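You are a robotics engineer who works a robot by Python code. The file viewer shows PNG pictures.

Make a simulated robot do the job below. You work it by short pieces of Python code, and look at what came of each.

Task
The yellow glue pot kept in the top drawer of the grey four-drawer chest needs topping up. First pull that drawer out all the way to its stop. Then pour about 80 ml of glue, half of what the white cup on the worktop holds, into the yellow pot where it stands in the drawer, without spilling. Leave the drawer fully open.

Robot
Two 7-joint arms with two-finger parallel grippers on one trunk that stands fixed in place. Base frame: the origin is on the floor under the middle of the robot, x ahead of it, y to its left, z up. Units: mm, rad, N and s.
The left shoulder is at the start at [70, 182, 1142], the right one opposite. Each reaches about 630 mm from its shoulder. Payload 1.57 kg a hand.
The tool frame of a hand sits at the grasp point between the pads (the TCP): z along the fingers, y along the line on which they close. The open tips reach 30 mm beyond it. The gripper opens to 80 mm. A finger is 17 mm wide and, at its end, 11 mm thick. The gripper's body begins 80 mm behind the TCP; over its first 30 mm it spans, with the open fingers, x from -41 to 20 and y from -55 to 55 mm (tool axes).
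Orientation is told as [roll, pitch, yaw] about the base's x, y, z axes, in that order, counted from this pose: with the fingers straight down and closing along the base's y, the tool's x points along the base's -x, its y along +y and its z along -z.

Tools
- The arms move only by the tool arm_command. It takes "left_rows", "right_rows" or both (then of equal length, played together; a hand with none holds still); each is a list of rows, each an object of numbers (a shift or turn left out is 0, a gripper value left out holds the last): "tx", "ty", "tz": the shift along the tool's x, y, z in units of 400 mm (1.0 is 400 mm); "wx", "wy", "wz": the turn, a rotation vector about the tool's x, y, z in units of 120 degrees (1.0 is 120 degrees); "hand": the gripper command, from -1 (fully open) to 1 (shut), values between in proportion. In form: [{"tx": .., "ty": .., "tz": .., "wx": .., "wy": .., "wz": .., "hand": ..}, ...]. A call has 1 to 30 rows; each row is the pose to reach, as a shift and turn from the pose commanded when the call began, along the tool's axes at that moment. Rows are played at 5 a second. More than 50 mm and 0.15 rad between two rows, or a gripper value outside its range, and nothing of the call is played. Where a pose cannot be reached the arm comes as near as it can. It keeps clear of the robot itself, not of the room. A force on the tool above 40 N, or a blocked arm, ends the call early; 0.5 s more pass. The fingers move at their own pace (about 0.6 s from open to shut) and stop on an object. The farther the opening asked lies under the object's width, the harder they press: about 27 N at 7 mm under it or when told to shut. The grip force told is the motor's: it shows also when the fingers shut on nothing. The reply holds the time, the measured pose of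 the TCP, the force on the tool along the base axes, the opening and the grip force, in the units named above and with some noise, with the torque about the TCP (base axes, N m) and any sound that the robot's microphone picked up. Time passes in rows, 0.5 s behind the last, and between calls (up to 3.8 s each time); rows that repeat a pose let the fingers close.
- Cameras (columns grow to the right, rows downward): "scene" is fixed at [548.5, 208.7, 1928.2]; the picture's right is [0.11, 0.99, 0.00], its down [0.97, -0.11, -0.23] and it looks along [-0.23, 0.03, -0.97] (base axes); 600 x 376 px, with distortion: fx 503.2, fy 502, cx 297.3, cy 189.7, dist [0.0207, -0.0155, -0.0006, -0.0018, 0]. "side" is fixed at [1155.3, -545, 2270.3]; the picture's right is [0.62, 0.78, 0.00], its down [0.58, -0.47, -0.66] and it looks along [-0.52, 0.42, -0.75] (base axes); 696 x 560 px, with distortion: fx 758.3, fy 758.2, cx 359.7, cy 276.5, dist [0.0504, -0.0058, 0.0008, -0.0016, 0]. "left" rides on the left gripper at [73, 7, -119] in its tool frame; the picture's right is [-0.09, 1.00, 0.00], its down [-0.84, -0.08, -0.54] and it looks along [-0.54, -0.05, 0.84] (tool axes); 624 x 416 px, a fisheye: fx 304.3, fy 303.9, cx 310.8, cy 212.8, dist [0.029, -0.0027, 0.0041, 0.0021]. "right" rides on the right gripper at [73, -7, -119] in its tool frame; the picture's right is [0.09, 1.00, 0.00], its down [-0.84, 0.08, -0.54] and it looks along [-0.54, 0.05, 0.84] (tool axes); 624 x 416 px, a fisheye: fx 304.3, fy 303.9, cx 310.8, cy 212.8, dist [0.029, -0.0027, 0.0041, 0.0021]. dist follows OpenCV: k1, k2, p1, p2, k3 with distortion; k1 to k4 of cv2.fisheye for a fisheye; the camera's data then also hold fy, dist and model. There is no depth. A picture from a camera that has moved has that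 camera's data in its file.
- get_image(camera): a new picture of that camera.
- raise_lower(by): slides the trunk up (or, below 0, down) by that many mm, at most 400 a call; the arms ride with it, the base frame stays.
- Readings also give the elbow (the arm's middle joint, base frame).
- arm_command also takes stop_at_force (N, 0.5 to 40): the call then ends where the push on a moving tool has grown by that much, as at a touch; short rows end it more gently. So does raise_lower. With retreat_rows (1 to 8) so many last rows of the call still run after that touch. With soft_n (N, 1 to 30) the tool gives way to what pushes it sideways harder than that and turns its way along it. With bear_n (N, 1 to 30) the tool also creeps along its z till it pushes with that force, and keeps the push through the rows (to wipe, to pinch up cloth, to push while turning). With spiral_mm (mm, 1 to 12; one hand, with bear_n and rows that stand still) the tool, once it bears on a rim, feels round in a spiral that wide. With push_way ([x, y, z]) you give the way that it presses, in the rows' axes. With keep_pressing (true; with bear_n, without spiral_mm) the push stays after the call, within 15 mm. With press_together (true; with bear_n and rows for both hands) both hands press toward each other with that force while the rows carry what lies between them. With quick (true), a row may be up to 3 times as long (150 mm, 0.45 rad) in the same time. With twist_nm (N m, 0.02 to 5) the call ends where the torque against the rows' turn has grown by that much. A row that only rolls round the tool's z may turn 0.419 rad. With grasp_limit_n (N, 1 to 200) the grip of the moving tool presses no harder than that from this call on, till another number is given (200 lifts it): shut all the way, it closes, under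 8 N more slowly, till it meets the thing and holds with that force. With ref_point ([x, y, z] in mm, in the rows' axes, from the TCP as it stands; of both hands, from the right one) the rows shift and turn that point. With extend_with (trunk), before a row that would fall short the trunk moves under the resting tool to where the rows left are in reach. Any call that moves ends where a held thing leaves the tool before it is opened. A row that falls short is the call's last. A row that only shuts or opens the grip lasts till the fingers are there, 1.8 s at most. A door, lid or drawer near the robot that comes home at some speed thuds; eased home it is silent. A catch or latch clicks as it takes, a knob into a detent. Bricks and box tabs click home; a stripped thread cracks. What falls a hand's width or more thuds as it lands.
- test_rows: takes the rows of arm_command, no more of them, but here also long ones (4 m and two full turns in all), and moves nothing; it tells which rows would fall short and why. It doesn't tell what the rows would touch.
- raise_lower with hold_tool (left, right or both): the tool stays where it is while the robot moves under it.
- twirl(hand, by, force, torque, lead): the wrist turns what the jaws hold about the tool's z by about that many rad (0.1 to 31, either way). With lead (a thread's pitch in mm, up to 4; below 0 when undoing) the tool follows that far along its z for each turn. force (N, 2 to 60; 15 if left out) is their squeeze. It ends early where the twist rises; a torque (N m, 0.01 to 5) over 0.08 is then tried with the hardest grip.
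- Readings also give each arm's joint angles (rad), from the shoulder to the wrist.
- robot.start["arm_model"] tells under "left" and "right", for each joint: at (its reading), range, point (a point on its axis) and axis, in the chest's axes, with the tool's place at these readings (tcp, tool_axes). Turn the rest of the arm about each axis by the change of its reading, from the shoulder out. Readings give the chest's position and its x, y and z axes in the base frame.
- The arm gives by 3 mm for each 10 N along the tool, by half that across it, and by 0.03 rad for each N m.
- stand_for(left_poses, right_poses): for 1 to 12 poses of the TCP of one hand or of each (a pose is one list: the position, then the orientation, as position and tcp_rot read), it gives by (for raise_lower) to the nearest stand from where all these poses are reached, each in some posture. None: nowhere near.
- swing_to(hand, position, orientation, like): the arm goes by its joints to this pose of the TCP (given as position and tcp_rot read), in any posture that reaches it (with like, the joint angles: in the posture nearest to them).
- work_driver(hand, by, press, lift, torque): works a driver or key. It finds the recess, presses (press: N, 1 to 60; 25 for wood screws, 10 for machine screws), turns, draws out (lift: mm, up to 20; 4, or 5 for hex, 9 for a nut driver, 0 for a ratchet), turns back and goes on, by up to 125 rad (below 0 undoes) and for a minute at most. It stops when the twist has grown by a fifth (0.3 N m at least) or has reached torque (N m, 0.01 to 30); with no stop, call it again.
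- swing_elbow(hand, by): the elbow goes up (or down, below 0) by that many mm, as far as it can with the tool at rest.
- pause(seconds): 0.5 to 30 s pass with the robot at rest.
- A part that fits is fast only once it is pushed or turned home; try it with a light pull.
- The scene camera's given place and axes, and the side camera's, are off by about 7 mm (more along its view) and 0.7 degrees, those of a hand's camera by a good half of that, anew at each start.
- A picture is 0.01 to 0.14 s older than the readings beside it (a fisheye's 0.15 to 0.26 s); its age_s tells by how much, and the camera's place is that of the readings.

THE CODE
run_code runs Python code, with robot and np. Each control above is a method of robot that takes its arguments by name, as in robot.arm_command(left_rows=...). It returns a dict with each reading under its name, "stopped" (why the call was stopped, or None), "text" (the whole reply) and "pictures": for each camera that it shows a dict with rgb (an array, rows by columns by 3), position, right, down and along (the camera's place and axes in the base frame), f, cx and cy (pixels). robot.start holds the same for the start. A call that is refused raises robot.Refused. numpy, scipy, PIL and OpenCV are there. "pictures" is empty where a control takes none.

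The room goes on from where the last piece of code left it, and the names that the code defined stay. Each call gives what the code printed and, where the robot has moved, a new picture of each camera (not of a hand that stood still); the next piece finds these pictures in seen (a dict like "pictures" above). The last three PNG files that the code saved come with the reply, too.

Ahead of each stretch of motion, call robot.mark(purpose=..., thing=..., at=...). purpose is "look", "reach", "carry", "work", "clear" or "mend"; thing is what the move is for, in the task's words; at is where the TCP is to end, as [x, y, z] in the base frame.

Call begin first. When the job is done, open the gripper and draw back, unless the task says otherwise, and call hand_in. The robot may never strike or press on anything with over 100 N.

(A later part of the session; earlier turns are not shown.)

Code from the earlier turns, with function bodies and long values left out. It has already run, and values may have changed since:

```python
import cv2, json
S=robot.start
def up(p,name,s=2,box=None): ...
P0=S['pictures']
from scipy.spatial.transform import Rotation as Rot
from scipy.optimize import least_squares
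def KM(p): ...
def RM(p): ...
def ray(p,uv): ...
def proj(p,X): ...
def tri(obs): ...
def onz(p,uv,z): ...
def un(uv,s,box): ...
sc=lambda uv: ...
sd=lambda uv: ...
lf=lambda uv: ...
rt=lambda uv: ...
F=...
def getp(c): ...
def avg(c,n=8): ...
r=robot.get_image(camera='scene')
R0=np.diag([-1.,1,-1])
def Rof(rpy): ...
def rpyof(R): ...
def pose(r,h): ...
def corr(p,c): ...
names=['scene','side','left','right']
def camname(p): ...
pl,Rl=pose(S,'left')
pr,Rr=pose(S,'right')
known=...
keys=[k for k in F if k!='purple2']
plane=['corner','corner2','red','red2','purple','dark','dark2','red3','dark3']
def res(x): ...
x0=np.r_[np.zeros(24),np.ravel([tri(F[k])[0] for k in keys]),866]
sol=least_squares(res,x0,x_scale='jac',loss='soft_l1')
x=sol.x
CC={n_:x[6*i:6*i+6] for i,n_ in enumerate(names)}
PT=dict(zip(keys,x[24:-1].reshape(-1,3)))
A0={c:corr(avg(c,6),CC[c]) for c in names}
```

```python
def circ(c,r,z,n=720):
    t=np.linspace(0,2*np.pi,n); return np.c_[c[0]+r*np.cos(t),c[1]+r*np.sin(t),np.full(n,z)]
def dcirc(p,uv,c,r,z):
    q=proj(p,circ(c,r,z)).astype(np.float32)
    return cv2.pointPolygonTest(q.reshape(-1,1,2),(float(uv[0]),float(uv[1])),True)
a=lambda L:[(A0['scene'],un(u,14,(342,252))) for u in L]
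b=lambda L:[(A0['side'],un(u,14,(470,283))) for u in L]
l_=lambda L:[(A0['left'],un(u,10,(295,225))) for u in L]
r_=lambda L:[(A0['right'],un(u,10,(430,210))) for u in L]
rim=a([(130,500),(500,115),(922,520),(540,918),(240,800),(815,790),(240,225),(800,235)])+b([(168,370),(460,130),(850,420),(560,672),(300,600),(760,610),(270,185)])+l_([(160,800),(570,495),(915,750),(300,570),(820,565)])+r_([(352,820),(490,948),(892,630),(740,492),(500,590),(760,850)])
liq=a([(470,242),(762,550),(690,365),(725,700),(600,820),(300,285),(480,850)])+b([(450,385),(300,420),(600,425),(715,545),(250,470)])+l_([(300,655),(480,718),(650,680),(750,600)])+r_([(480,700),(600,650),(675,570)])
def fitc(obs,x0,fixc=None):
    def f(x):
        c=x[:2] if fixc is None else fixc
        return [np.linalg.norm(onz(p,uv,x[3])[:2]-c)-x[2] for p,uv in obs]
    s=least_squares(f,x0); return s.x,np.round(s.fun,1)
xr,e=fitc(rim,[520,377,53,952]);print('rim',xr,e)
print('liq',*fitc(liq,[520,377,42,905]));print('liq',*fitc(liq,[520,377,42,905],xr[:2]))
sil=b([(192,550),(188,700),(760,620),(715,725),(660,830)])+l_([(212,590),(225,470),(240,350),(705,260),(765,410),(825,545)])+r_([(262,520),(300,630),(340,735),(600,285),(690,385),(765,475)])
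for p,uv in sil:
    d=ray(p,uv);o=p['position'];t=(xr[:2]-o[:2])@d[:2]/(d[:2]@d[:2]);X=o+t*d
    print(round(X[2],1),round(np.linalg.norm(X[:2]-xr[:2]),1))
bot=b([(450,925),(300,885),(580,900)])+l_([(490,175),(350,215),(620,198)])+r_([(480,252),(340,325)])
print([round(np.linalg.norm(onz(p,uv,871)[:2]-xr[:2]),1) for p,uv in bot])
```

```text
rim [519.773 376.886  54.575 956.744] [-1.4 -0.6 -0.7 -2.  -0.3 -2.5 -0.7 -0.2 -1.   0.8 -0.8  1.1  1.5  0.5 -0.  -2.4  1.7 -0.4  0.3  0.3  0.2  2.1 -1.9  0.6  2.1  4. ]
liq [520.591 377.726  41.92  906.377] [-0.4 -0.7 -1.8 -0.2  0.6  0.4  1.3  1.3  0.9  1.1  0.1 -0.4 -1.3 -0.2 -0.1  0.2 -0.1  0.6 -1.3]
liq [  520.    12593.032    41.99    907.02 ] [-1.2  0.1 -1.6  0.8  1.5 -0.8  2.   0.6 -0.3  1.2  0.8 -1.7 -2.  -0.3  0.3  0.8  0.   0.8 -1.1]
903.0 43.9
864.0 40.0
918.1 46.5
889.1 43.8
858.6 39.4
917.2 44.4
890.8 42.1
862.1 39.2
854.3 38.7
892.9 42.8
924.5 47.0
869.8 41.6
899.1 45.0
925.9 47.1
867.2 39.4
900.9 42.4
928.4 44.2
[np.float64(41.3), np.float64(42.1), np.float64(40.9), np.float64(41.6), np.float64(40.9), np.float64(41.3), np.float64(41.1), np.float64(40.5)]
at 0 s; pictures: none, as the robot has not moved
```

```python
from scipy.spatial.transform import Slerp
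e=PT['corner']-PT['corner2'];e[2]=0;U=e/np.linalg.norm(e)   # along the front, to the left
N=np.array([-U[1],U[0],0]); Z=np.array([0,0,1.])            # out of the chest
print(U,N,[ (k,round(PT[k]@N,1),round(PT[k]@U,1)) for k in('corner','corner2','hL','hR','postL','floorcorner','cuprim')])
HC=(PT['hL']+PT['hR'])/2
def Rh(th):
    th=np.radians(th); z=-N*np.sin(th)-Z*np.cos(th); x=U; return np.c_[x,np.cross(z,x),z]
def rows_from(p0,Rr0,poses):
    out=[]
    for q in poses:
        t=Rr0.T@(np.array(q[0])-p0)/400; w=Rot.from_matrix(Rr0.T@q[1]).as_rotvec()/np.radians(120)
        d=dict(tx=t[0],ty=t[1],tz=t[2],wx=w[0],wy=w[1],wz=w[2]); d={k:float(v) for k,v in d.items()}
        if len(q)>2 and q[2] is not None: d['hand']=float(np.clip(1-q[2]/40,-1,1))
        out.append(d)
    return out
AM=S['arm_model']
def fk(h,q,chest):
    m=AM[h];R=np.eye(3);t=np.zeros(3);pts=[]
    for i in range(7):
        a=np.array(m['axis'][i]);a=a/np.linalg.norm(a);p=np.array(m['point'][i])
        pts.append(R@p+t+chest)
        Ri=Rot.from_rotvec(a*(q[i]-m['at'][i])).as_matrix()
        t=t+R@(p-Ri@p);R=R@Ri
    return R@np.array(m['tcp'])+t+chest,R@np.array(m['tool_axes']).T,np.array(pts)
print(fk('left',S['left_joint angles'],np.array(S['chest position']))[:2])
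for off in(0,40):
  for th,th2 in((45,45),(45,20)):
    G=HC+U*off
    ps=[(G-Rh(th)[:,2]*90,Rh(th)),(G-Rh(th)[:,2]*10,Rh(th))]
    for s in range(50,451,50):
        t=th+(th2-th)*min(1,s/300); ps.append((G+N*s-Rh(t)[:,2]*10,Rh(t)))
    r=robot.test_rows(left_rows=rows_from(pl,Rl,ps)); print(off,th,th2,r['text'])
print(r.keys())
```

```text
[-0.702  0.712  0.   ] [-0.712 -0.702  0.   ] [('corner', np.float64(-565.6), np.float64(172.5)), ('corner2', np.float64(-565.6), np.float64(-421.7)), ('hL', np.float64(-555.8), np.float64(-25.5)), ('hR', np.float64(-556.9), np.float64(-223.9)), ('postL', np.float64(-561.8), np.float64(-45.7)), ('floorcorner', np.float64(-591.5), np.float64(173.2)), ('cuprim', np.float64(-635.3), np.float64(-96.4))]
(array([ 261.08 ,  343.839, 1116.049]), array([[-1.   ,  0.   ,  0.001],
       [ 0.   ,  1.   ,  0.004],
       [-0.001,  0.004, -1.   ]]))
0 45 45 left hand would fall short: row 1, 2, 3, 4, 5, 6, 7, 8, 9, 10, 11 (row 1: joint 1, 2 at its end (1 is at the shoulder); short by 65.0 mm and 0.209 rad; no clear posture reaches the last pose from here; it does with the tool turned by [-0.367, 0.367, 0.0] rad about the base axes; with extend_with the robot looks for a place from which the rows are in reach)
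0 45 20 left hand would fall short: row 1, 2, 3, 4, 5, 6, 7, 8, 9, 10, 11 (row 1: joint 1, 2 at its end (1 is at the shoulder); short by 65.0 mm and 0.209 rad; another posture of the arm reaches the last pose; with extend_with the robot looks for a place from which the rows are in reach)
40 45 45 left hand would fall short: row 1, 2, 3, 4, 5, 6, 7, 8, 9, 10, 11 (row 1: joint 1, 2 at its end (1 is at the shoulder); short by 44.0 mm and 0.157 rad; no clear posture reaches the last pose from here; it does with the tool turned by [-0.14, -0.122, -0.192] rad about the base axes; with extend_with the robot looks for a place from which the rows are in reach)
40 45 20 left hand would fall short: row 1, 2, 3, 4, 5, 6, 7, 8, 9, 10, 11 (row 1: joint 1, 2 at its end (1 is at the shoulder); short by 44.0 mm and 0.157 rad; another posture of the arm reaches the last pose; with extend_with the robot looks for a place from which the rows are in reach)
dict_keys(['stopped', 'text', 'left hand would fall short', 'pictures'])
at 0 s; pictures: scene, side
```

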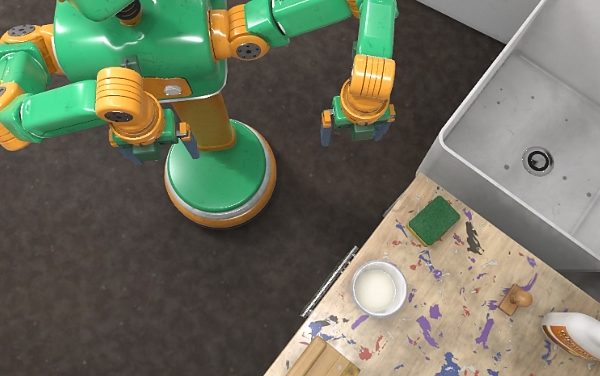

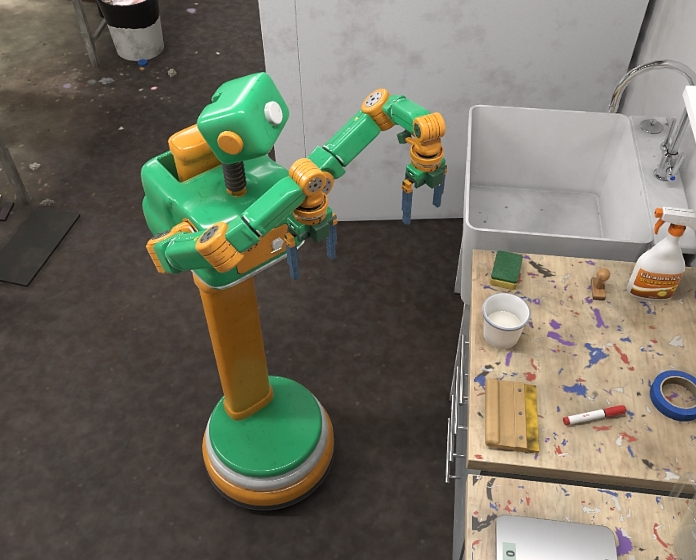

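```python
def ik(h,p,R,q0,chest,w=0.5,elb=None):
    rg=np.array(AM[h]['range'])
    def f(q):
        pp,RR,pts=fk(h,q,chest)
        o=list(pp-p)+list(300*Rot.from_matrix(RR@R.T).as_rotvec())+list(w*(q-q0))
        if elb is not None: o+=list(0.01*(pts[3]-elb))
        return o
    q0=np.clip(q0,rg[:,0]+.03,rg[:,1]-.03)
    s=least_squares(f,q0,bounds=(rg[:,0]+.02,rg[:,1]-.02),max_nfev=80)
    return s.x,np.linalg.norm(s.fun[:6]),fk(h,s.x,chest)[2]
ch=np.array(S['chest position'])
G=HC+U*20
rng=np.random.default_rng(0)
rg=np.array(AM['left']['range'])
for i in range(12):
    q,er,pts=ik('left',G-Rh(45)[:,2]*10,Rh(45),rng.uniform(rg[:,0],rg[:,1]),ch)
    if er<2: print(q,pts[3],pts[5])
def P6(p,R): return [float(v) for v in list(p)+list(rpyof(R))]
for th2 in(45,30,15,0):
  for L in(250,300,350,400,450):
    r=robot.stand_for(left_poses=[P6(G-Rh(45)[:,2]*10,Rh(45)),P6(G+N*L-Rh(th2)[:,2]*10,Rh(th2))]); print(th2,L,r['text'])
# trunk geometry
print('chest lamp',tri([(A0['scene'],(173,90)),(A0['side'],(279,245))]))
print('column foot',onz(A0['scene'],(210,150),230),onz(A0['scene'],(233,143),230))
```

```text
[ 1.397  0.438 -2.546  1.251  0.69  -0.898  0.866] [ 266.161  264.285 1089.858] [358.93  206.83  918.917]
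[ 1.397 -0.294  2.546  1.25  -2.222  0.25  -1.248] [ 275.534  131.896 1087.853] [358.828 206.78  918.808]
[ 0.502 -0.381  0.789  1.25  -0.89  -0.666 -1.183] [183.686 116.836 967.4  ] [358.809 206.801 918.816]
[ 0.935  0.661 -1.613  1.25  -2.842  1.135 -2.779] [ 218.598  299.677 1031.93 ] [358.891 206.7   918.808]
[ 1.236  0.579 -2.171  1.25  -2.611  1.022 -2.491] [ 247.336  287.197 1067.815] [358.867 206.712 918.799]
[ 1.251  0.57  -2.202  1.25  -2.599  1.014 -2.474] [ 248.931  285.802 1069.725] [358.875 206.712 918.796]
[ 0.727  0.638 -1.241  1.251  0.14  -1.174  0.171] [ 199.868  296.321 1007.453] [358.865 206.855 918.899]
45 250 by: -100.0
45 300 by: -300.0
45 350 by: 0.0
45 400 by: None
45 450 by: None
30 250 by: -100.0
30 300 by: -100.0
30 350 by: -100.0
30 400 by: 0.0
30 450 by: None
15 250 by: -100.0
15 300 by: -100.0
15 350 by: -100.0
15 400 by: -100.0
15 450 by: 0.0
0 250 by: -100.0
0 300 by: -100.0
0 350 by: -100.0
0 400 by: -100.0
0 450 by: -100.0
chest lamp (array([ 131.853,   40.588, 1074.302]), [[1.0, 1.5], [-1.2, -0.8]])
column foot [-39.758 -16.644 230.   ] [-56.673  65.796 230.   ]
at 0 s; pictures: scene, side
```

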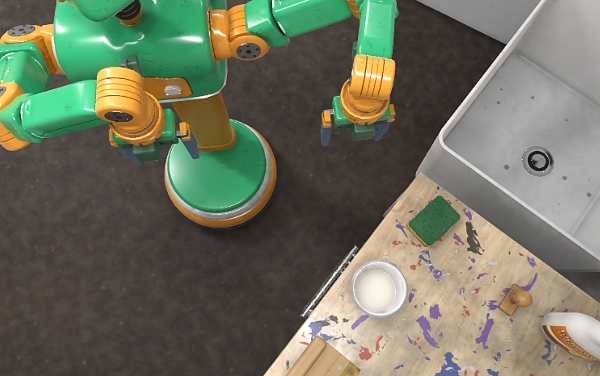

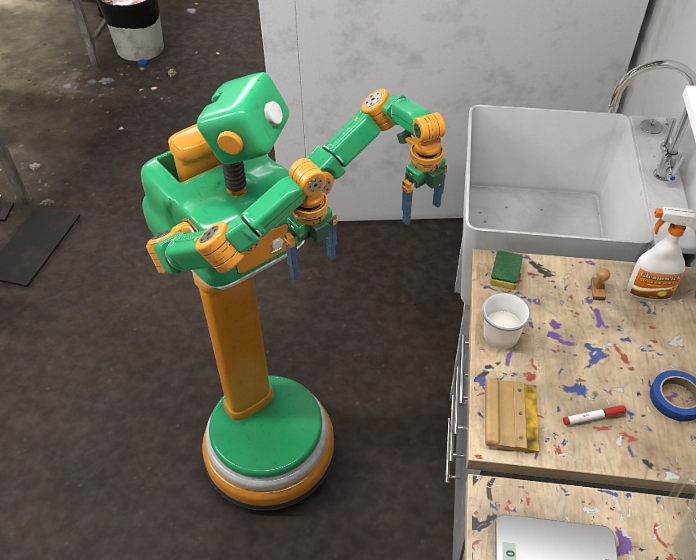

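```python
for off,th2,dz in((0,45,0),(45,45,0),(45,20,0),(20,20,0),(45,20,-40)):
    print('off',off,th2,dz)
    G=HC+U*off; q=np.array([0.9,0.66,-1.6,1.25,0.3,-1.13,0.36])
    for s in range(0,451,50):
        t=45+(th2-45)*min(1,s/300)
        q,er,pts=ik('left',G+N*s-Rh(t)[:,2]*10,Rh(t),q,ch+[0,0,dz])
        print(s,round(er,1),q,pts[3].round(),pts[5].round())
for off in (20,45,60):
 G=HC+U*off
 for th2 in(45,30,15):
  print(off,th2,[(L,robot.stand_for(left_poses=[P6(G+N*L-Rh(th2)[:,2]*10,Rh(th2))])['text'][4:]) for L in(0,100,200,250,300,350,400,450)])
```

```text
off 0 45 0
0 0.0 [ 0.943  0.572 -1.588  1.145  0.313 -1.128  0.324] [ 228.  283. 1028.] [373. 193. 919.]
50 0.0 [ 0.897  0.595 -1.609  1.401  0.248 -1.339  0.449] [ 220.  287. 1022.] [337. 158. 919.]
100 0.0 [ 0.846  0.563 -1.633  1.575  0.197 -1.529  0.55 ] [ 216.  281. 1012.] [302. 122. 919.]
150 0.0 [ 0.788  0.488 -1.66   1.686  0.153 -1.707  0.636] [212. 266. 998.] [266.  87. 919.]
200 0.0 [ 0.721  0.378 -1.691  1.74   0.112 -1.869  0.711] [207. 243. 983.] [231.  52. 919.]
250 0.0 [ 0.765  0.215 -1.862  1.738  0.232 -1.987  0.915] [216. 209. 981.] [195.  17. 919.]
300 0.0 [ 0.91  -0.055 -2.14   1.679  0.583 -1.987  1.266] [ 233.  152. 1000.] [159. -18. 919.]
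350 0.0 [ 0.891 -0.289 -2.245  1.563  0.759 -1.987  1.415] [ 220.  104. 1003.] [124. -53. 919.]
400 19.2 [ 0.782 -0.381 -2.249  1.452  0.732 -1.987  1.409] [198.  86. 994.] [100. -74. 916.]
450 4.2 [-0.181 -0.381 -1.457  1.167 -0.868 -1.987  0.55 ] [ 37.  81. 951.] [  52. -118.  920.]
off 45 45 0
0 0.0 [ 0.9    0.767 -1.602  1.361  0.263 -1.136  0.385] [ 204.  319. 1035.] [341. 225. 919.]
50 0.0 [ 0.847  0.778 -1.623  1.595  0.192 -1.34   0.501] [ 197.  321. 1029.] [306. 190. 919.]
100 0.0 [ 0.788  0.74  -1.649  1.762  0.132 -1.535  0.597] [ 193.  314. 1018.] [270. 154. 919.]
150 0.0 [ 0.722  0.658 -1.681  1.872  0.077 -1.724  0.679] [ 191.  299. 1002.] [235. 119. 919.]
200 0.0 [ 0.647  0.539 -1.717  1.926  0.025 -1.902  0.749] [187. 276. 983.] [199.  84. 919.]
250 0.0 [ 0.229  0.392 -1.386  1.924 -0.392 -1.987  0.448] [121. 247. 939.] [163.  49. 919.]
300 0.0 [-0.009  0.217 -1.297  1.865 -0.686 -1.987  0.322] [ 74. 209. 925.] [128.  14. 919.]
350 0.0 [-0.15   0.062 -1.321  1.751 -0.865 -1.987  0.325] [ 42. 175. 925.] [ 92. -21. 919.]
400 0.0 [-0.257 -0.087 -1.374  1.578 -0.979 -1.987  0.393] [ 19. 143. 933.] [ 56. -56. 919.]
450 0.0 [-0.34  -0.245 -1.438  1.338 -1.029 -1.987  0.519] [  4. 109. 947.] [ 21. -91. 919.]
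off 45 20 0
0 0.0 [ 0.9    0.767 -1.602  1.361  0.263 -1.136  0.385] [ 204.  319. 1035.] [341. 225. 919.]
50 0.0 [ 0.877  0.807 -1.605  1.601  0.291 -1.294  0.44 ] [ 197.  325. 1036.] [314. 198. 930.]
100 0.0 [ 0.847  0.81  -1.608  1.789  0.318 -1.431  0.504] [ 194.  326. 1032.] [287. 171. 940.]
150 0.0 [ 0.811  0.779 -1.611  1.936  0.343 -1.556  0.577] [ 193.  321. 1025.] [261. 146. 949.]
200 0.0 [ 0.766  0.719 -1.615  2.048  0.364 -1.671  0.658] [ 193.  310. 1013.] [235. 120. 957.]
250 0.0 [ 0.711  0.631 -1.62   2.126  0.378 -1.774  0.742] [192. 294. 999.] [210.  95. 964.]
300 0.0 [ 0.647  0.522 -1.63   2.169  0.384 -1.863  0.826] [189. 273. 982.] [185.  70. 970.]
350 0.0 [ 0.595  0.337 -1.721  2.143  0.348 -1.987  0.966] [186. 235. 964.] [149.  35. 970.]
400 0.0 [ 0.719  0.079 -1.961  2.058  0.539 -1.987  1.302] [208. 180. 972.] [114.   0. 970.]
450 0.0 [ 0.7   -0.163 -2.066  1.919  0.645 -1.987  1.473] [198. 128. 974.] [ 78. -35. 970.]
off 20 20 0
0 0.0 [ 0.924  0.662 -1.594  1.251  0.291 -1.138  0.353] [ 218.  300. 1031.] [359. 207. 919.]
50 0.0 [ 0.903  0.706 -1.595  1.501  0.32  -1.302  0.411] [ 211.  308. 1031.] [332. 180. 930.]
100 0.0 [ 0.875  0.709 -1.594  1.691  0.35  -1.443  0.477] [ 207.  309. 1027.] [305. 154. 940.]
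150 0.0 [ 0.84   0.68  -1.593  1.838  0.378 -1.566  0.551] [ 206.  303. 1020.] [279. 128. 949.]
200 0.0 [ 0.797  0.622 -1.593  1.948  0.403 -1.677  0.632] [ 205.  292. 1010.] [253. 102. 957.]
250 0.0 [ 0.745  0.539 -1.595  2.024  0.422 -1.774  0.716] [204. 276. 996.] [228.  77. 964.]
300 0.0 [ 0.685  0.435 -1.6    2.066  0.433 -1.854  0.799] [200. 255. 982.] [202.  53. 970.]
350 0.0 [ 0.607  0.263 -1.658  2.04   0.374 -1.975  0.906] [192. 219. 964.] [167.  18. 970.]
400 0.0 [ 0.687  0.045 -1.858  1.958  0.513 -1.987  1.176] [204. 172. 969.] [131. -18. 970.]
450 0.0 [ 0.673 -0.178 -1.971  1.821  0.603 -1.987  1.337] [194. 124. 972.] [ 96. -53. 970.]
off 45 20 -40
0 0.0 [ 0.978  0.867 -1.575  1.554  0.328 -1.25   0.323] [ 201.  335. 1015.] [341. 225. 919.]
50 0.0 [ 0.958  0.892 -1.576  1.775  0.364 -1.404  0.388] [ 196.  339. 1014.] [314. 198. 930.]
100 0.0 [ 0.931  0.882 -1.576  1.954  0.401 -1.543  0.466] [ 195.  338. 1010.] [287. 171. 940.]
150 0.0 [ 0.897  0.837 -1.575  2.097  0.437 -1.674  0.557] [ 197.  330. 1002.] [261. 146. 949.]
200 0.0 [ 0.853  0.759 -1.574  2.207  0.47  -1.798  0.659] [200. 317. 989.] [235. 120. 957.]
250 0.0 [ 0.796  0.65  -1.576  2.282  0.497 -1.912  0.767] [203. 298. 972.] [210.  95. 964.]
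300 0.0 [ 0.785  0.515 -1.636  2.322  0.552 -1.987  0.925] [211. 271. 960.] [185.  70. 970.]
350 0.0 [ 0.942  0.248 -1.896  2.294  0.717 -1.987  1.303] [241. 216. 970.] [149.  35. 970.]
400 0.0 [ 0.965 -0.03  -2.006  2.204  0.848 -1.987  1.551] [243. 156. 971.] [114.   0. 970.]
450 0.0 [ 0.918 -0.278 -2.063  2.059  0.935 -1.987  1.688] [226. 104. 970.] [ 78. -35. 970.]
20 45 [(0, '-100.0'), (100, '0.0'), (200, '0.0'), (250, '0.0'), (300, '0.0'), (350, '0.0'), (400, 'None'), (450, 'None')]
20 30 [(0, '-100.0'), (100, '0.0'), (200, '0.0'), (250, '0.0'), (300, '0.0'), (350, '0.0'), (400, '0.0'), (450, 'None')]
20 15 [(0, '-200.0'), (100, '0.0'), (200, '0.0'), (250, '0.0'), (300, '0.0'), (350, '0.0'), (400, '0.0'), (450, '0.0')]
45 45 [(0, '-100.0'), (100, '0.0'), (200, '0.0'), (250, '0.0'), (300, '0.0'), (350, '0.0'), (400, 'None'), (450, 'None')]
45 30 [(0, '-100.0'), (100, '0.0'), (200, '0.0'), (250, '0.0'), (300, '0.0'), (350, '0.0'), (400, '0.0'), (450, 'None')]
45 15 [(0, '-200.0'), (100, '0.0'), (200, '0.0'), (250, '0.0'), (300, '0.0'), (350, '0.0'), (400, '0.0'), (450, '0.0')]
60 45 [(0, '-100.0'), (100, '0.0'), (200, '0.0'), (250, '0.0'), (300, '0.0'), (350, '0.0'), (400, '0.0'), (450, 'None')]
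60 30 [(0, '-100.0'), (100, '0.0'), (200, '0.0'), (250, '0.0'), (300, '0.0'), (350, '0.0'), (400, '0.0'), (450, '0.0')]
60 15 [(0, '-200.0'), (100, '0.0'), (200, '0.0'), (250, '0.0'), (300, '0.0'), (350, '0.0'), (400, '0.0'), (450, '0.0')]
at 0 s; pictures: scene, side
```

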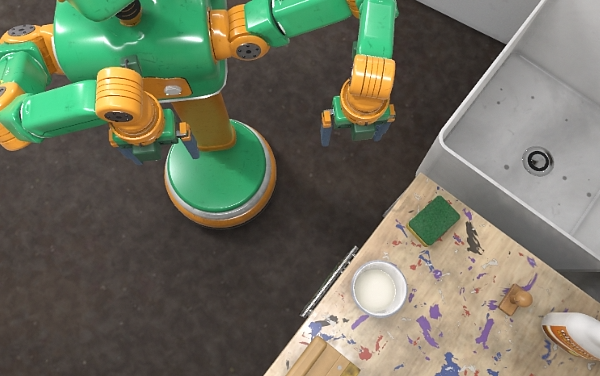

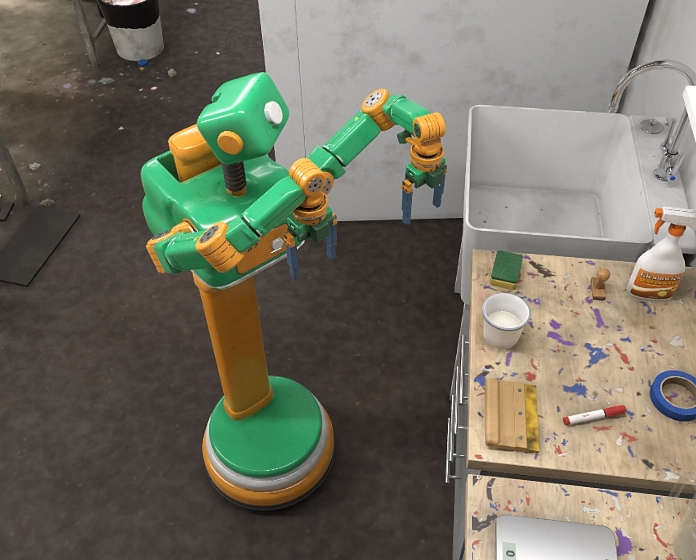

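```python
TH=42
G=HC+U*30
pre=G-Rh(TH)[:,2]*95
qpre,er,pts=ik('left',pre,Rh(TH),np.array([0.9,0.8,-1.5,1.6,0.4,-1.4,0.36]),ch);print(pre,qpre,er,pts[3],pts[5])
qs=np.array(S['left_joint angles'])
for t in np.linspace(0,1,11):
    p,R,pts=fk('left',qs+(qpre-qs)*t,ch)
    print(round(t,1),p.round(),'N',round((p+30*R[:,2])@N),'z',R[:,2],'wrist',pts[5].round())
def path(p0,Ra,p1,Rb,n,via=None,ease=True):
    sl=Slerp([0,1],Rot.from_matrix([Ra,Rb]));o=[]
    for i in range(1,n+1):
        t=i/n
        if ease: t=t*t*(3-2*t)
        p=p0+(p1-p0)*t if via is None else (1-t)**2*p0+2*t*(1-t)*np.array(via)+t*t*p1
        o.append((p,sl(t).as_matrix()))
    return o
for via in([400,300,1050],[450,250,1100],[400,200,1000],[380,330,900]):
    print(via,robot.test_rows(left_rows=rows_from(pl,Rl,path(pl,Rl,pre,Rh(TH),16,via)))['text'])
```

```text
[417.408 278.49  833.914] [ 0.959  0.858 -1.494  1.834  0.368 -1.526  0.348] 0.0005418444090137461 [ 201.079  333.76  1052.821] [317.31  179.907 989.999]
0.0 [ 261.  344. 1116.] N -427 z [ 0.001  0.004 -1.   ] wrist [ 261.  343. 1326.]
0.1 [ 263.  378. 1077.] N -454 z [-0.013  0.034 -0.999] wrist [ 266.  371. 1287.]
0.2 [ 264.  403. 1034.] N -472 z [-0.043  0.071 -0.997] wrist [ 273.  388. 1243.]
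0.3 [266. 418. 989.] N -484 z [-0.077  0.118 -0.99 ] wrist [ 283.  393. 1197.]
0.4 [272. 423. 947.] N -492 z [-0.102  0.177 -0.979] wrist [ 294.  385. 1153.]
0.5 [284. 419. 910.] N -499 z [-0.104  0.249 -0.963] wrist [ 306.  366. 1112.]
0.6 [301. 407. 878.] N -506 z [-0.071  0.33  -0.941] wrist [ 316.  338. 1076.]
0.7 [325. 387. 854.] N -512 z [ 0.006  0.408 -0.913] wrist [ 324.  302. 1046.]
0.8 [354. 360. 839.] N -518 z [ 0.129  0.469 -0.874] wrist [ 327.  261. 1022.]
0.9 [386. 324. 832.] N -519 z [ 0.291  0.495 -0.819] wrist [ 325.  220. 1004.]
1.0 [417. 278. 834.] N -513 z [ 0.477  0.47  -0.743] wrist [317. 180. 990.]
[400, 300, 1050] left hand would fall short: row 13, 14, 15, 16 (row 13: joint 1, 2 at its end (1 is at the shoulder); short by 3.0 mm and 0.0 rad; another posture of the arm reaches the last pose; with extend_with the robot looks for a place from which the rows are in reach)
[450, 250, 1100] left hand would fall short: row 13, 14, 15, 16 (row 13: joint 1, 2 at its end (1 is at the shoulder); short by 5.0 mm and 0.017 rad; another posture of the arm reaches the last pose; with extend_with the robot looks for a place from which the rows are in reach)
[400, 200, 1000] left hand would fall short: row 13, 14, 15, 16 (row 13: joint 1, 2 at its end (1 is at the shoulder); short by 23.0 mm and 0.07 rad; another posture of the arm reaches the last pose; with extend_with the robot looks for a place from which the rows are in reach)
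[380, 330, 900] left hand would fall short: row 13, 14, 15, 16 (row 13: joint 1, 2 at its end (1 is at the shoulder); short by 16.0 mm and 0.07 rad; another posture of the arm reaches the last pose; with extend_with the robot looks for a place from which the rows are in reach)
at 0 s; pictures: scene, side
```

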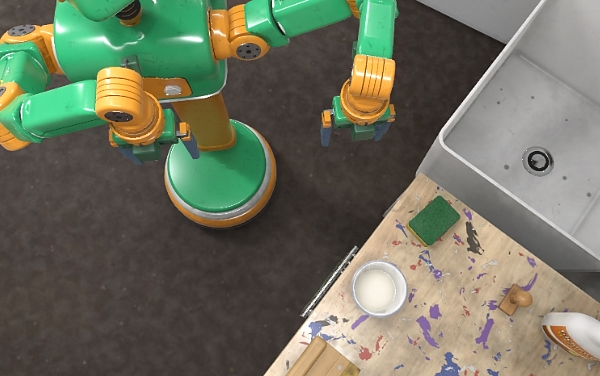

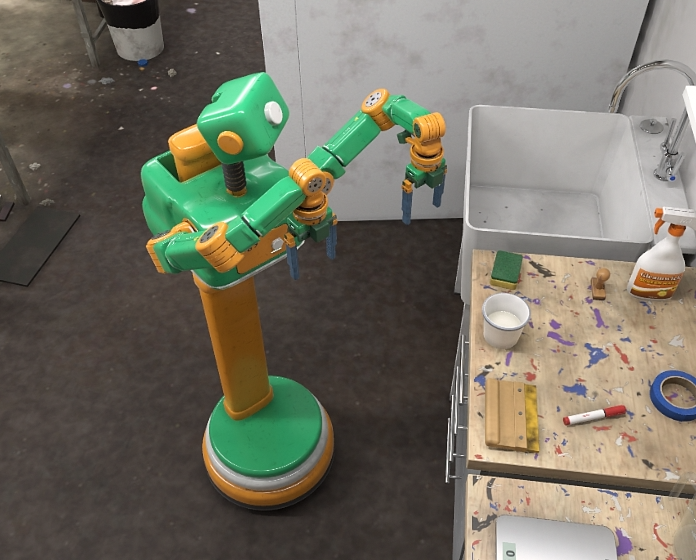

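```python
def handpts(w=80):
    P=[]
    for s in(-1,1):
        for z in(30,0,-40,-80):
            for x_ in(-9,9): P.append([x_,s*(w/2+(11 if z>-10 else 15)),z])
        for z in(-80,-110,-130):
            for x_ in(-41,25): P.append([x_,s*55,z])
        for z in(-100,-140): P.append([95,s*25,z])
    return np.array(P,float)
def top_clear(X):
    dn=X@N+565.6; dz=np.maximum(X[:,2]-870,835-X[:,2])
    return np.where((dn<0)&(dz<0),np.maximum(dn,dz),np.hypot(np.maximum(dn,0),np.maximum(dz,0))).min()
for out,dzz in((0,0),(30,0),(40,-10),(50,-10)):
    pre=G-Rh(TH)[:,2]*95+N*out+Z*dzz
    qpre,er,pts=ik('left',pre,Rh(TH),np.array([0.95,0.85,-1.55,1.9,0.4,-1.5,0.4]),ch)
    cl=[];dev=[]
    for t in np.linspace(0,1,41):
        p,R,_=fk('left',qs+(qpre-qs)*t,ch);cl.append(top_clear(p+handpts()@R.T))
        d=(pre-pl)/np.linalg.norm(pre-pl);dev.append(np.linalg.norm(np.cross(p-pl,d)))
    print(out,pre,qpre,pts[5],min(cl),max(dev))
```

```text
0 [417.408 278.49  833.914] [ 0.994  0.859 -1.54   1.834  0.384 -1.517  0.371] [317.311 179.907 990.   ] 3.605419882135834 136.44494740659547
30 [396.044 257.428 833.914] [ 0.965  0.831 -1.557  1.942  0.354 -1.633  0.448] [295.953 158.844 990.003] 26.836806492141022 140.2442174940893
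40 [388.923 250.408 823.914] [ 0.934  0.804 -1.574  1.938  0.322 -1.645  0.484] [288.835 151.823 980.004] 34.23953947272566 143.385942922909
50 [381.801 243.388 823.914] [ 0.924  0.789 -1.58   1.967  0.312 -1.684  0.508] [281.715 144.802 980.005] 41.272243889733545 144.8156474637183
at 0 s; pictures: none, as the robot has not moved
```

```python
L=lambda v:[float(x) for x in v]
robot.mark(purpose='reach',thing='top drawer handle',at=L(G-Rh(TH)[:,2]*10))
r=robot.swing_to(hand='left',position=L(pre),orientation=L(rpyof(Rh(TH))),like=L(qpre)); print(r['text']); last=r
```

```text
time_s: 3.5
left_position: [381.7, 243.2, 824.3]
left_tcp_rot: [0.73, 0.0, -0.794]
left_ft_force: [0.5, 1.3, 0.3]
left_moment: [0.04, -0.01, 0.0]
left_grip_width: 79.9
left_finger_force: 0.0
left_joint angles: [0.888, 0.796, -1.532, 1.99, 0.295, -1.71, 0.483]
left_elbow: [203.2, 324.3, 1037.0]
right_position: [277.7, 34.5, 1156.8]
right_tcp_rot: [-0.003, 0.002, 0.0]
right_ft_force: [0.7, 0.1, -0.9]
right_moment: [0.0, -0.04, 0.01]
right_grip_width: 80.1
right_finger_force: 0.1
right_joint angles: [2.183, -0.084, -1.227, 1.189, -1.056, 2.012, -1.642]
right_elbow: [240.3, -143.8, 1270.5]
trunk travel left (down, up): [-779.0, 161.0]
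chest position: [2.8, 0.7, 1141.4]
chest axes: [[1.0, 0.0, -0.0023], [0.0, 1.0, -0.0013], [0.0023, 0.0013, 1.0]]
at 3 s; pictures: scene, left, side
```

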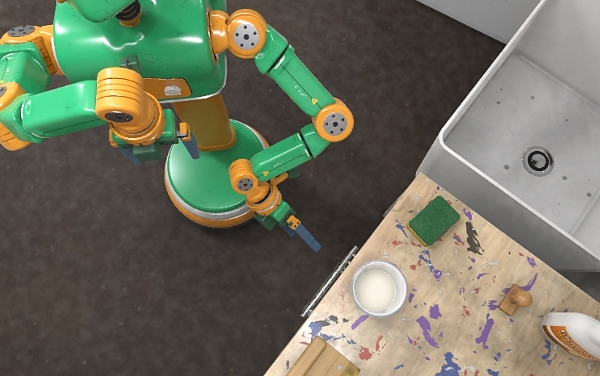

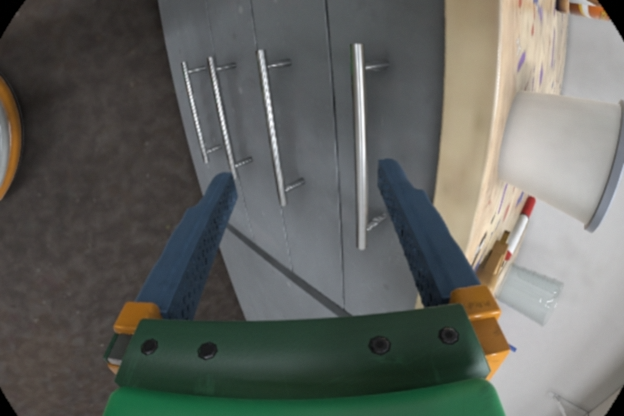

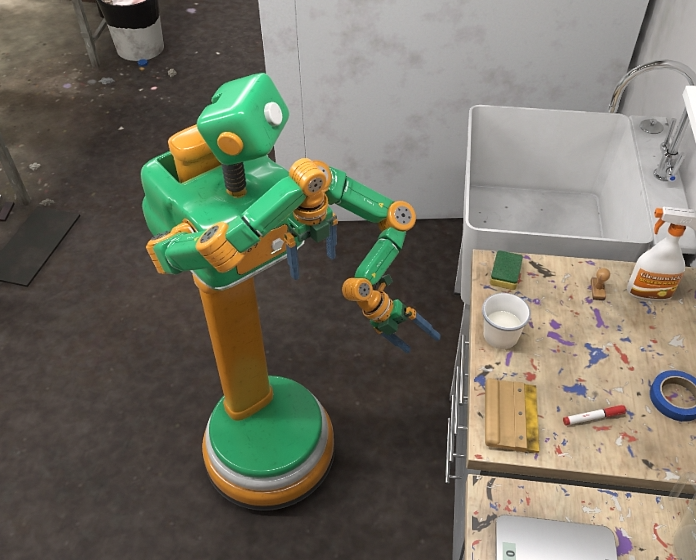

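```python
B1raw=avg('left',6);B1=corr(B1raw,CC['left'])
for k in('hL','hR','postL','h2L'): print(k,proj(B1,PT[k]),proj(B1raw,PT[k]))
up(B1,'a.png',5,(300,30,460,260))
up(B1,'b.png',7,(484,80,624,240))
s1=avg('scene',3);s2=avg('side',3)
im=np.hstack([s1['rgb'][190:270,260:340],s2['rgb'][285:365,375:455]]);up(im,'c.png',8)
```

```text
hL [355.943  43.726] [361.282  39.988]
hR [359.925 248.411] [364.178 247.887]
postL [360.253  68.391] [365.493  65.14 ]
h2L [258.912  50.337] [261.289  47.165]
at 3 s; pictures: a.png, b.png, c.png
```

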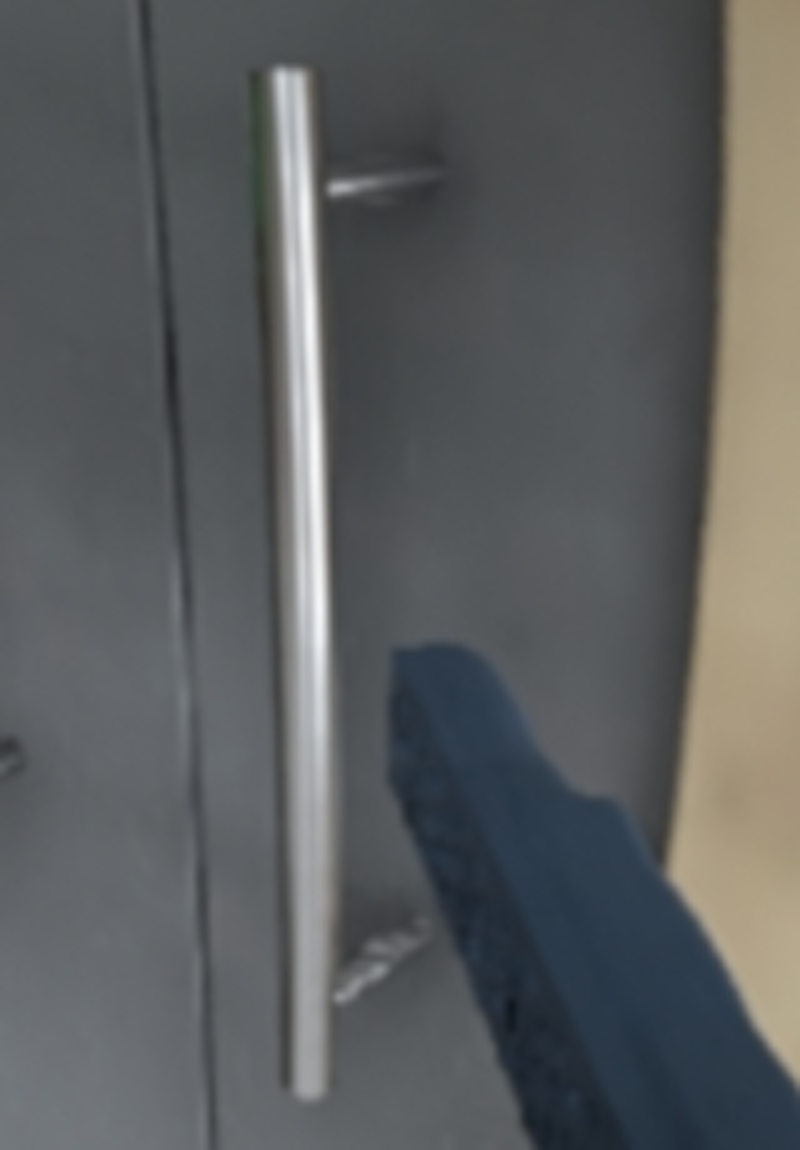

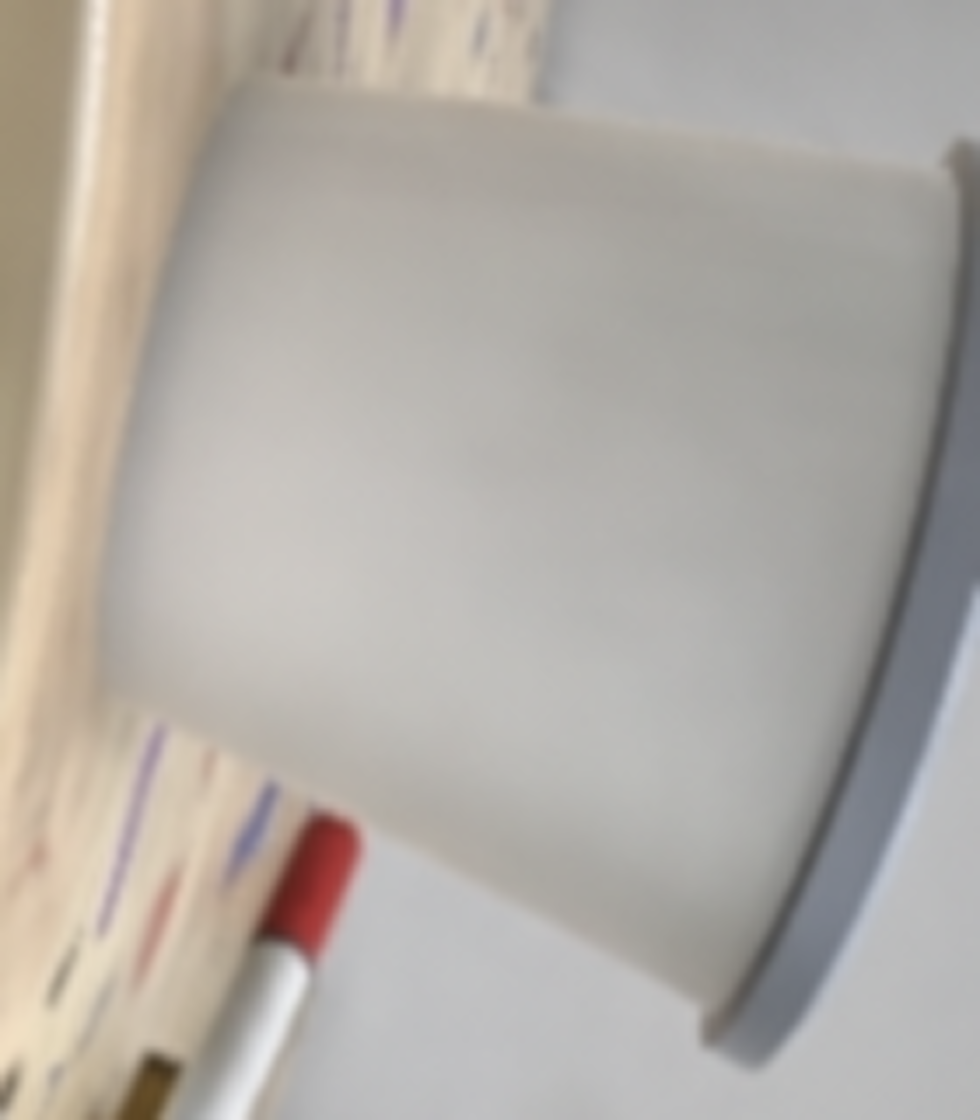

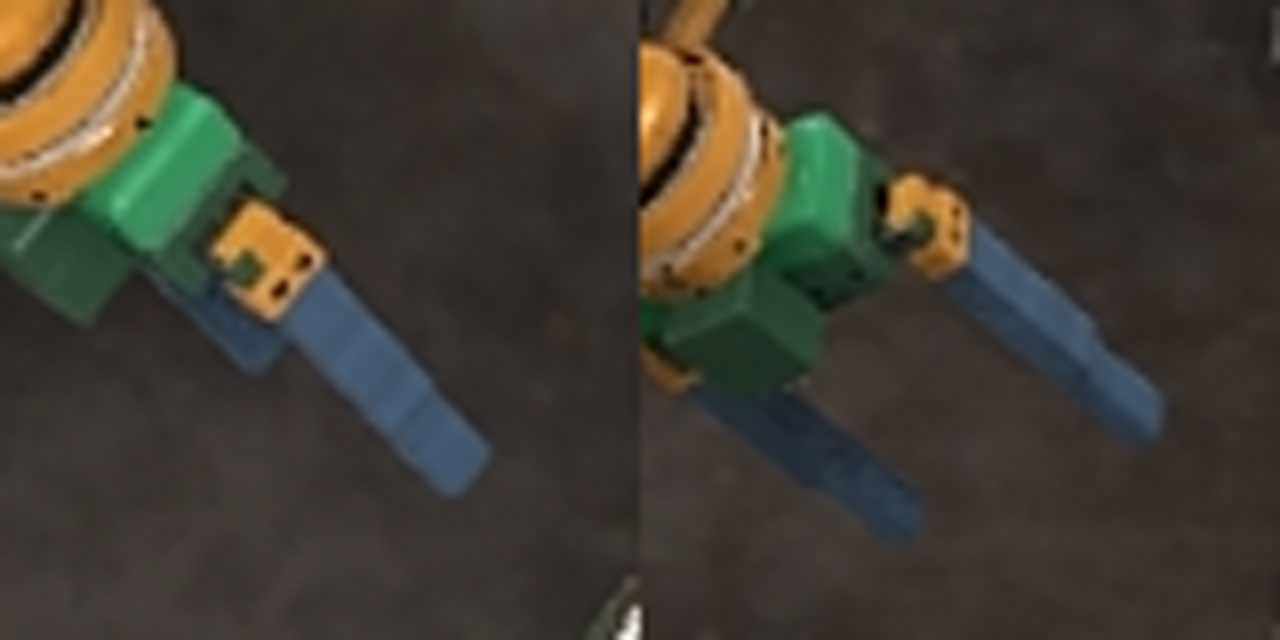

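```python
h1=lambda uv:(B1,un(uv,5,(300,30)))
cv=lambda L_:[(A0[camname(p)],uv) for p,uv in L_]
hL=tri(cv(F['hL'])+[h1((287,72))]*3);hR=tri(cv(F['hR'])+[h1((306,1092))]*3);print(hL,hR)
pb=tri([h1((445,172))]+cv([rt((628,461))]));print('post base',pb,pb[0]@N, onz(*h1((445,172)),763)@N, hL[0]@N,hR[0]@N)
print('bar dia',np.linalg.norm(ray(*h1((252,80)))-ray(*h1((322,80))))*np.linalg.norm(hL[0]-B1['position']))
c1=lambda uv:(B1,un(uv,7,(484,80)))
for u in [(250,75),(540,108),(940,170),(955,143),(105,695),(400,840),(705,1005),(705,1040),(760,1072)]:
    p,uv=c1(u);d=ray(p,uv);o=p['position'];t=(xr[:2]-o[:2])@d[:2]/(d[:2]@d[:2]);X=o+t*d
    print(u,round(X[2],1),round(np.linalg.norm(X[:2]-xr[:2]),1))
pl1,Rl1=pose(last,'left')
print(proj(A0['scene'],pl1+Rl1@[0,44,30]),un((472,476),8,(260,190)),proj(A0['side'],pl1+Rl1@[0,44,30]),un((1153-640,420),8,(375,285)))
print(proj(B1,[pl1+Rl1@[x_,y_,30] for x_ in(8.5,-8.5) for y_ in(40,-40)]),un((392,650),5,(300,30)),un((388,770),5,(300,30)))
HC=(hL[0]+hR[0])/2;G=HC+U*30;print(G)
```

```text
(array([413.891, 371.966, 765.005]), [[0.0, -0.1], [-0.3, 0.1], [0.3, 0.5], [0.1, 0.1], [-0.3, -0.1], [-0.3, -0.1], [-0.3, -0.1]]) (array([553.773, 231.557, 762.846]), [[1.5, -0.1], [-0.0, 0.0], [-0.5, 0.2], [-0.5, 0.6], [-0.5, 0.6], [-0.5, 0.6]])
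post base (array([451.266, 380.962, 769.721]), [[-1.3, 1.8], [0.9, 0.1]]) -588.8145461014882 -600.591267605071 -555.8823154370385 -556.9246343801302
bar dia 10.63480291785153
(250, 75) 869.8 39.8
(540, 108) 904.7 43.5
(940, 170) 950.5 48.5
(955, 143) 951.5 51.7
(105, 695) 868.9 38.3
(400, 840) 909.5 42.7
(705, 1005) 950.6 47.3
(705, 1040) 951.9 50.9
(760, 1072) 959.4 51.8
[318.305 249.385] [318.562 249.062] [438.852 338.343] [438.688 337.062]
[[375.12  160.996]
 [232.199 172.905]
 [374.789 188.167]
 [238.198 198.874]] [378.  159.6] [377.2 183.6]
[462.771 323.126 763.926]
at 3 s; pictures: none, as the robot has not moved
```

```python
CMD={'left':(pre.copy(),Rh(TH))}
def brief(r,h='left'):
    print('t',r.get('time_s'),'stopped',r['stopped'])
    for k,v in r.items():
        if k in('text','pictures','stopped','time_s','chest axes') or k.startswith('right' if h=='left' else 'left'): continue
        print('  ',k,v)
def go(poses,h='left',show=True,**kw):
    global last
    p0,Ra=CMD[h]
    r=robot.arm_command(**{h+'_rows':rows_from(p0,Ra,poses)},**kw); last=r
    pm,Rm=pose(r,h)
    if r['stopped'] or np.linalg.norm(pm-poses[-1][0])>6: CMD[h]=(pm,Rm); print('resync',pm-poses[-1][0])
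    else: CMD[h]=(np.array(poses[-1][0]),poses[-1][1])
    if show: brief(r,h); print('   err',pm-poses[-1][0],Rot.from_matrix(Rm@poses[-1][1].T).as_rotvec())
    return r
def test(poses,h='left'):
    return robot.test_rows(**{h+'_rows':rows_from(*CMD[h],poses)})['text']
R=Rh(TH)
ps=[(G-R[:,2]*50,R),(G-R[:,2]*12,R)]
for s in range(25,451,25):
    t=TH+(18-TH)*min(1,s/300); ps.append((G+N*s-Rh(t)[:,2]*12,Rh(t)))
print(test(ps))
print(test(ps[:2]+[(G+N*s-R[:,2]*12,R) for s in range(25,451,25)]))
ps=path(pre,R,G-R[:,2]*46,R,7,via=G-R[:,2]*75+N*8)
ps=[(p,R_,80-56*min(1,(i+1)/5)) for i,(p,R_) in enumerate(ps)]
r=go(ps)
B2=corr(avg('left',3),CC['left']);print(proj(B2,[G,hL[0],hR[0]]));up(B2,'a.png',4,(200,60,440,300))
```

```text
every row is in reach
left hand would fall short: row 18, 19, 20 (row 18: the arm would meet the robot's body; short by 13.0 mm and 0.0 rad; no clear posture reaches the last pose from here; it does with the tool turned by [-0.14, -0.14, -0.175] rad about the base axes; with extend_with the robot looks for a place from which the rows are in reach)
t 5.3 stopped None
   left_position [440.8, 302.1, 796.4]
   left_tcp_rot [0.733, 0.007, -0.79]
   left_ft_force [0.7, 0.0, 0.0]
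   left_moment [0.01, 0.03, 0.01]
   left_grip_width 23.7
   left_finger_force 0.1
   left_joint angles [0.913, 0.808, -1.496, 1.578, 0.333, -1.326, 0.304]
   left_elbow [202.2, 325.1, 1038.9]
   left joints allow a turn about the tool's z of [3.84, -4.014]
   trunk travel left (down, up) [-779.0, 161.0]
   chest position [3.1, 0.8, 1141.4]
   err [-0.051  0.583 -1.71 ] [0.005 0.005 0.003]
[[304.438 168.48 ]
 [292.197  52.028]
 [319.512 307.449]]
at 5 s; pictures: scene, left, side, a.png
```

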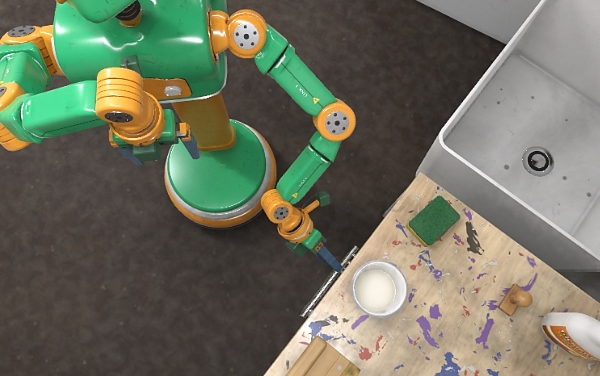

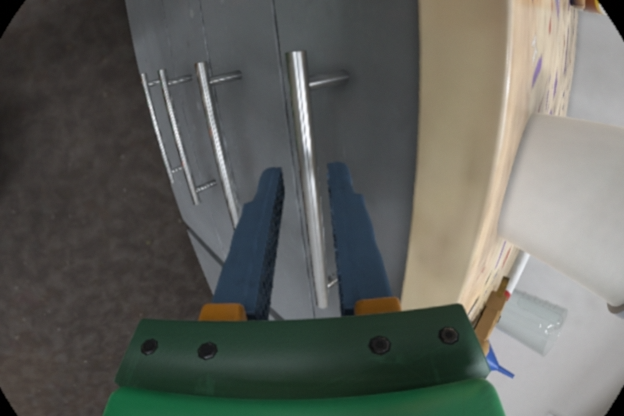

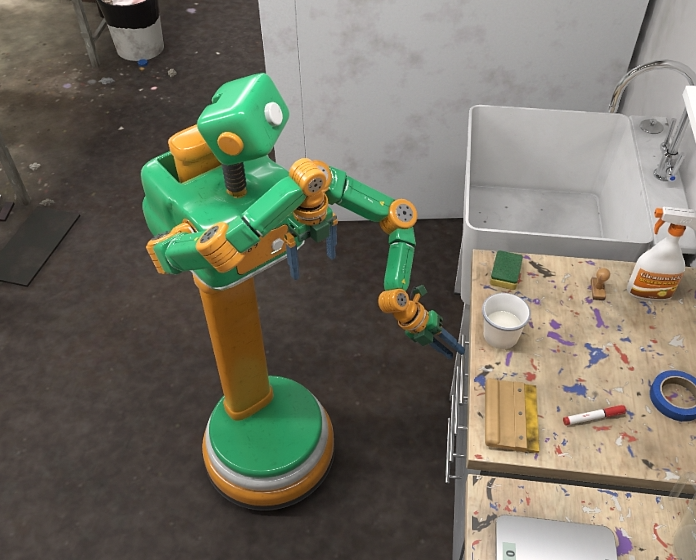

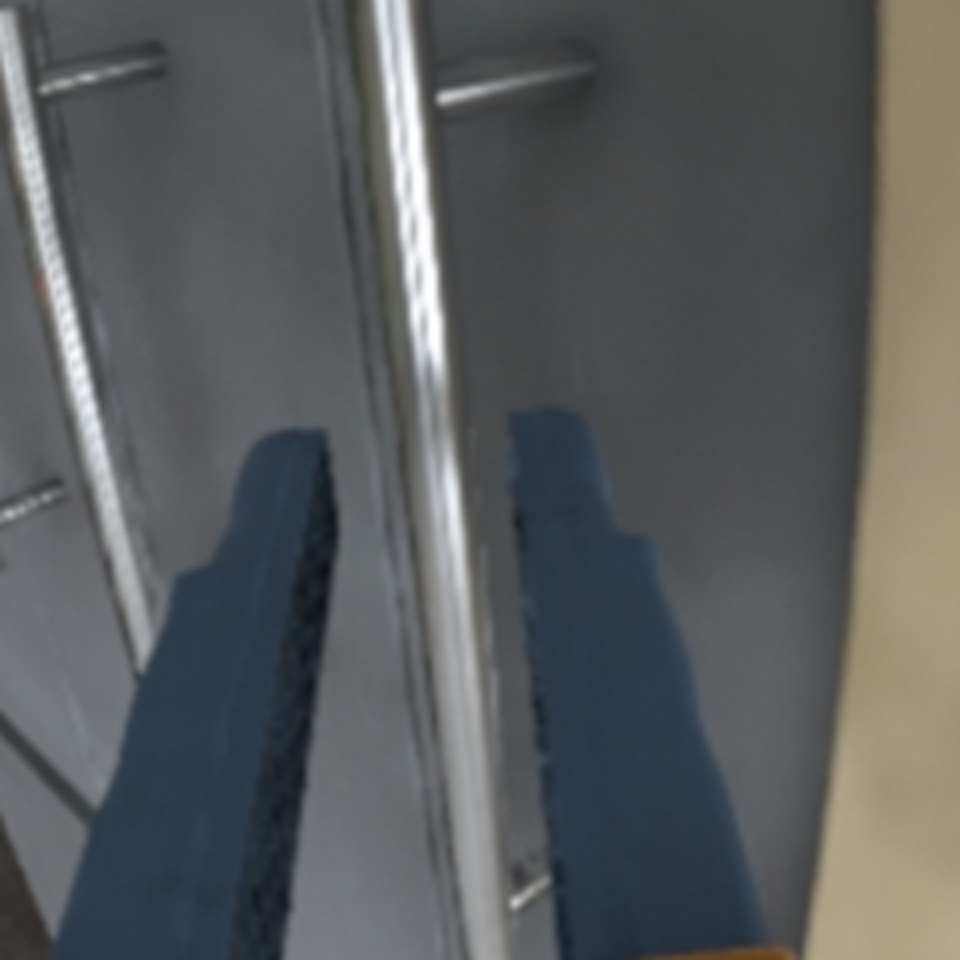

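```python
G=G+R[:,1]*1.8
p0=CMD['left'][0];g=G-R[:,2]*11
ps=[(p,R_,None) for p,R_ in path(p0,R,g,R,5)]+[(g,R,0)]
r=go(ps)
```

```text
t 7.2 stopped None
   left_position [458.4, 319.1, 772.2]
   left_tcp_rot [0.732, 0.003, -0.791]
   left_ft_force [0.1, -0.6, 0.1]
   left_moment [0.0, 0.0, 0.01]
   left_grip_width 11.6
   left_finger_force 27.1
   left_joint angles [0.892, 0.735, -1.494, 1.333, 0.328, -1.157, 0.262]
   left_elbow [209.7, 311.1, 1029.3]
   left joints allow a turn about the tool's z of [3.84, -4.014]
   trunk travel left (down, up) [-779.0, 161.0]
   chest position [3.2, 0.9, 1141.4]
   err [-0.082  0.202 -1.105] [0.001 0.003 0.002]
at 7 s; pictures: scene, left, side
```

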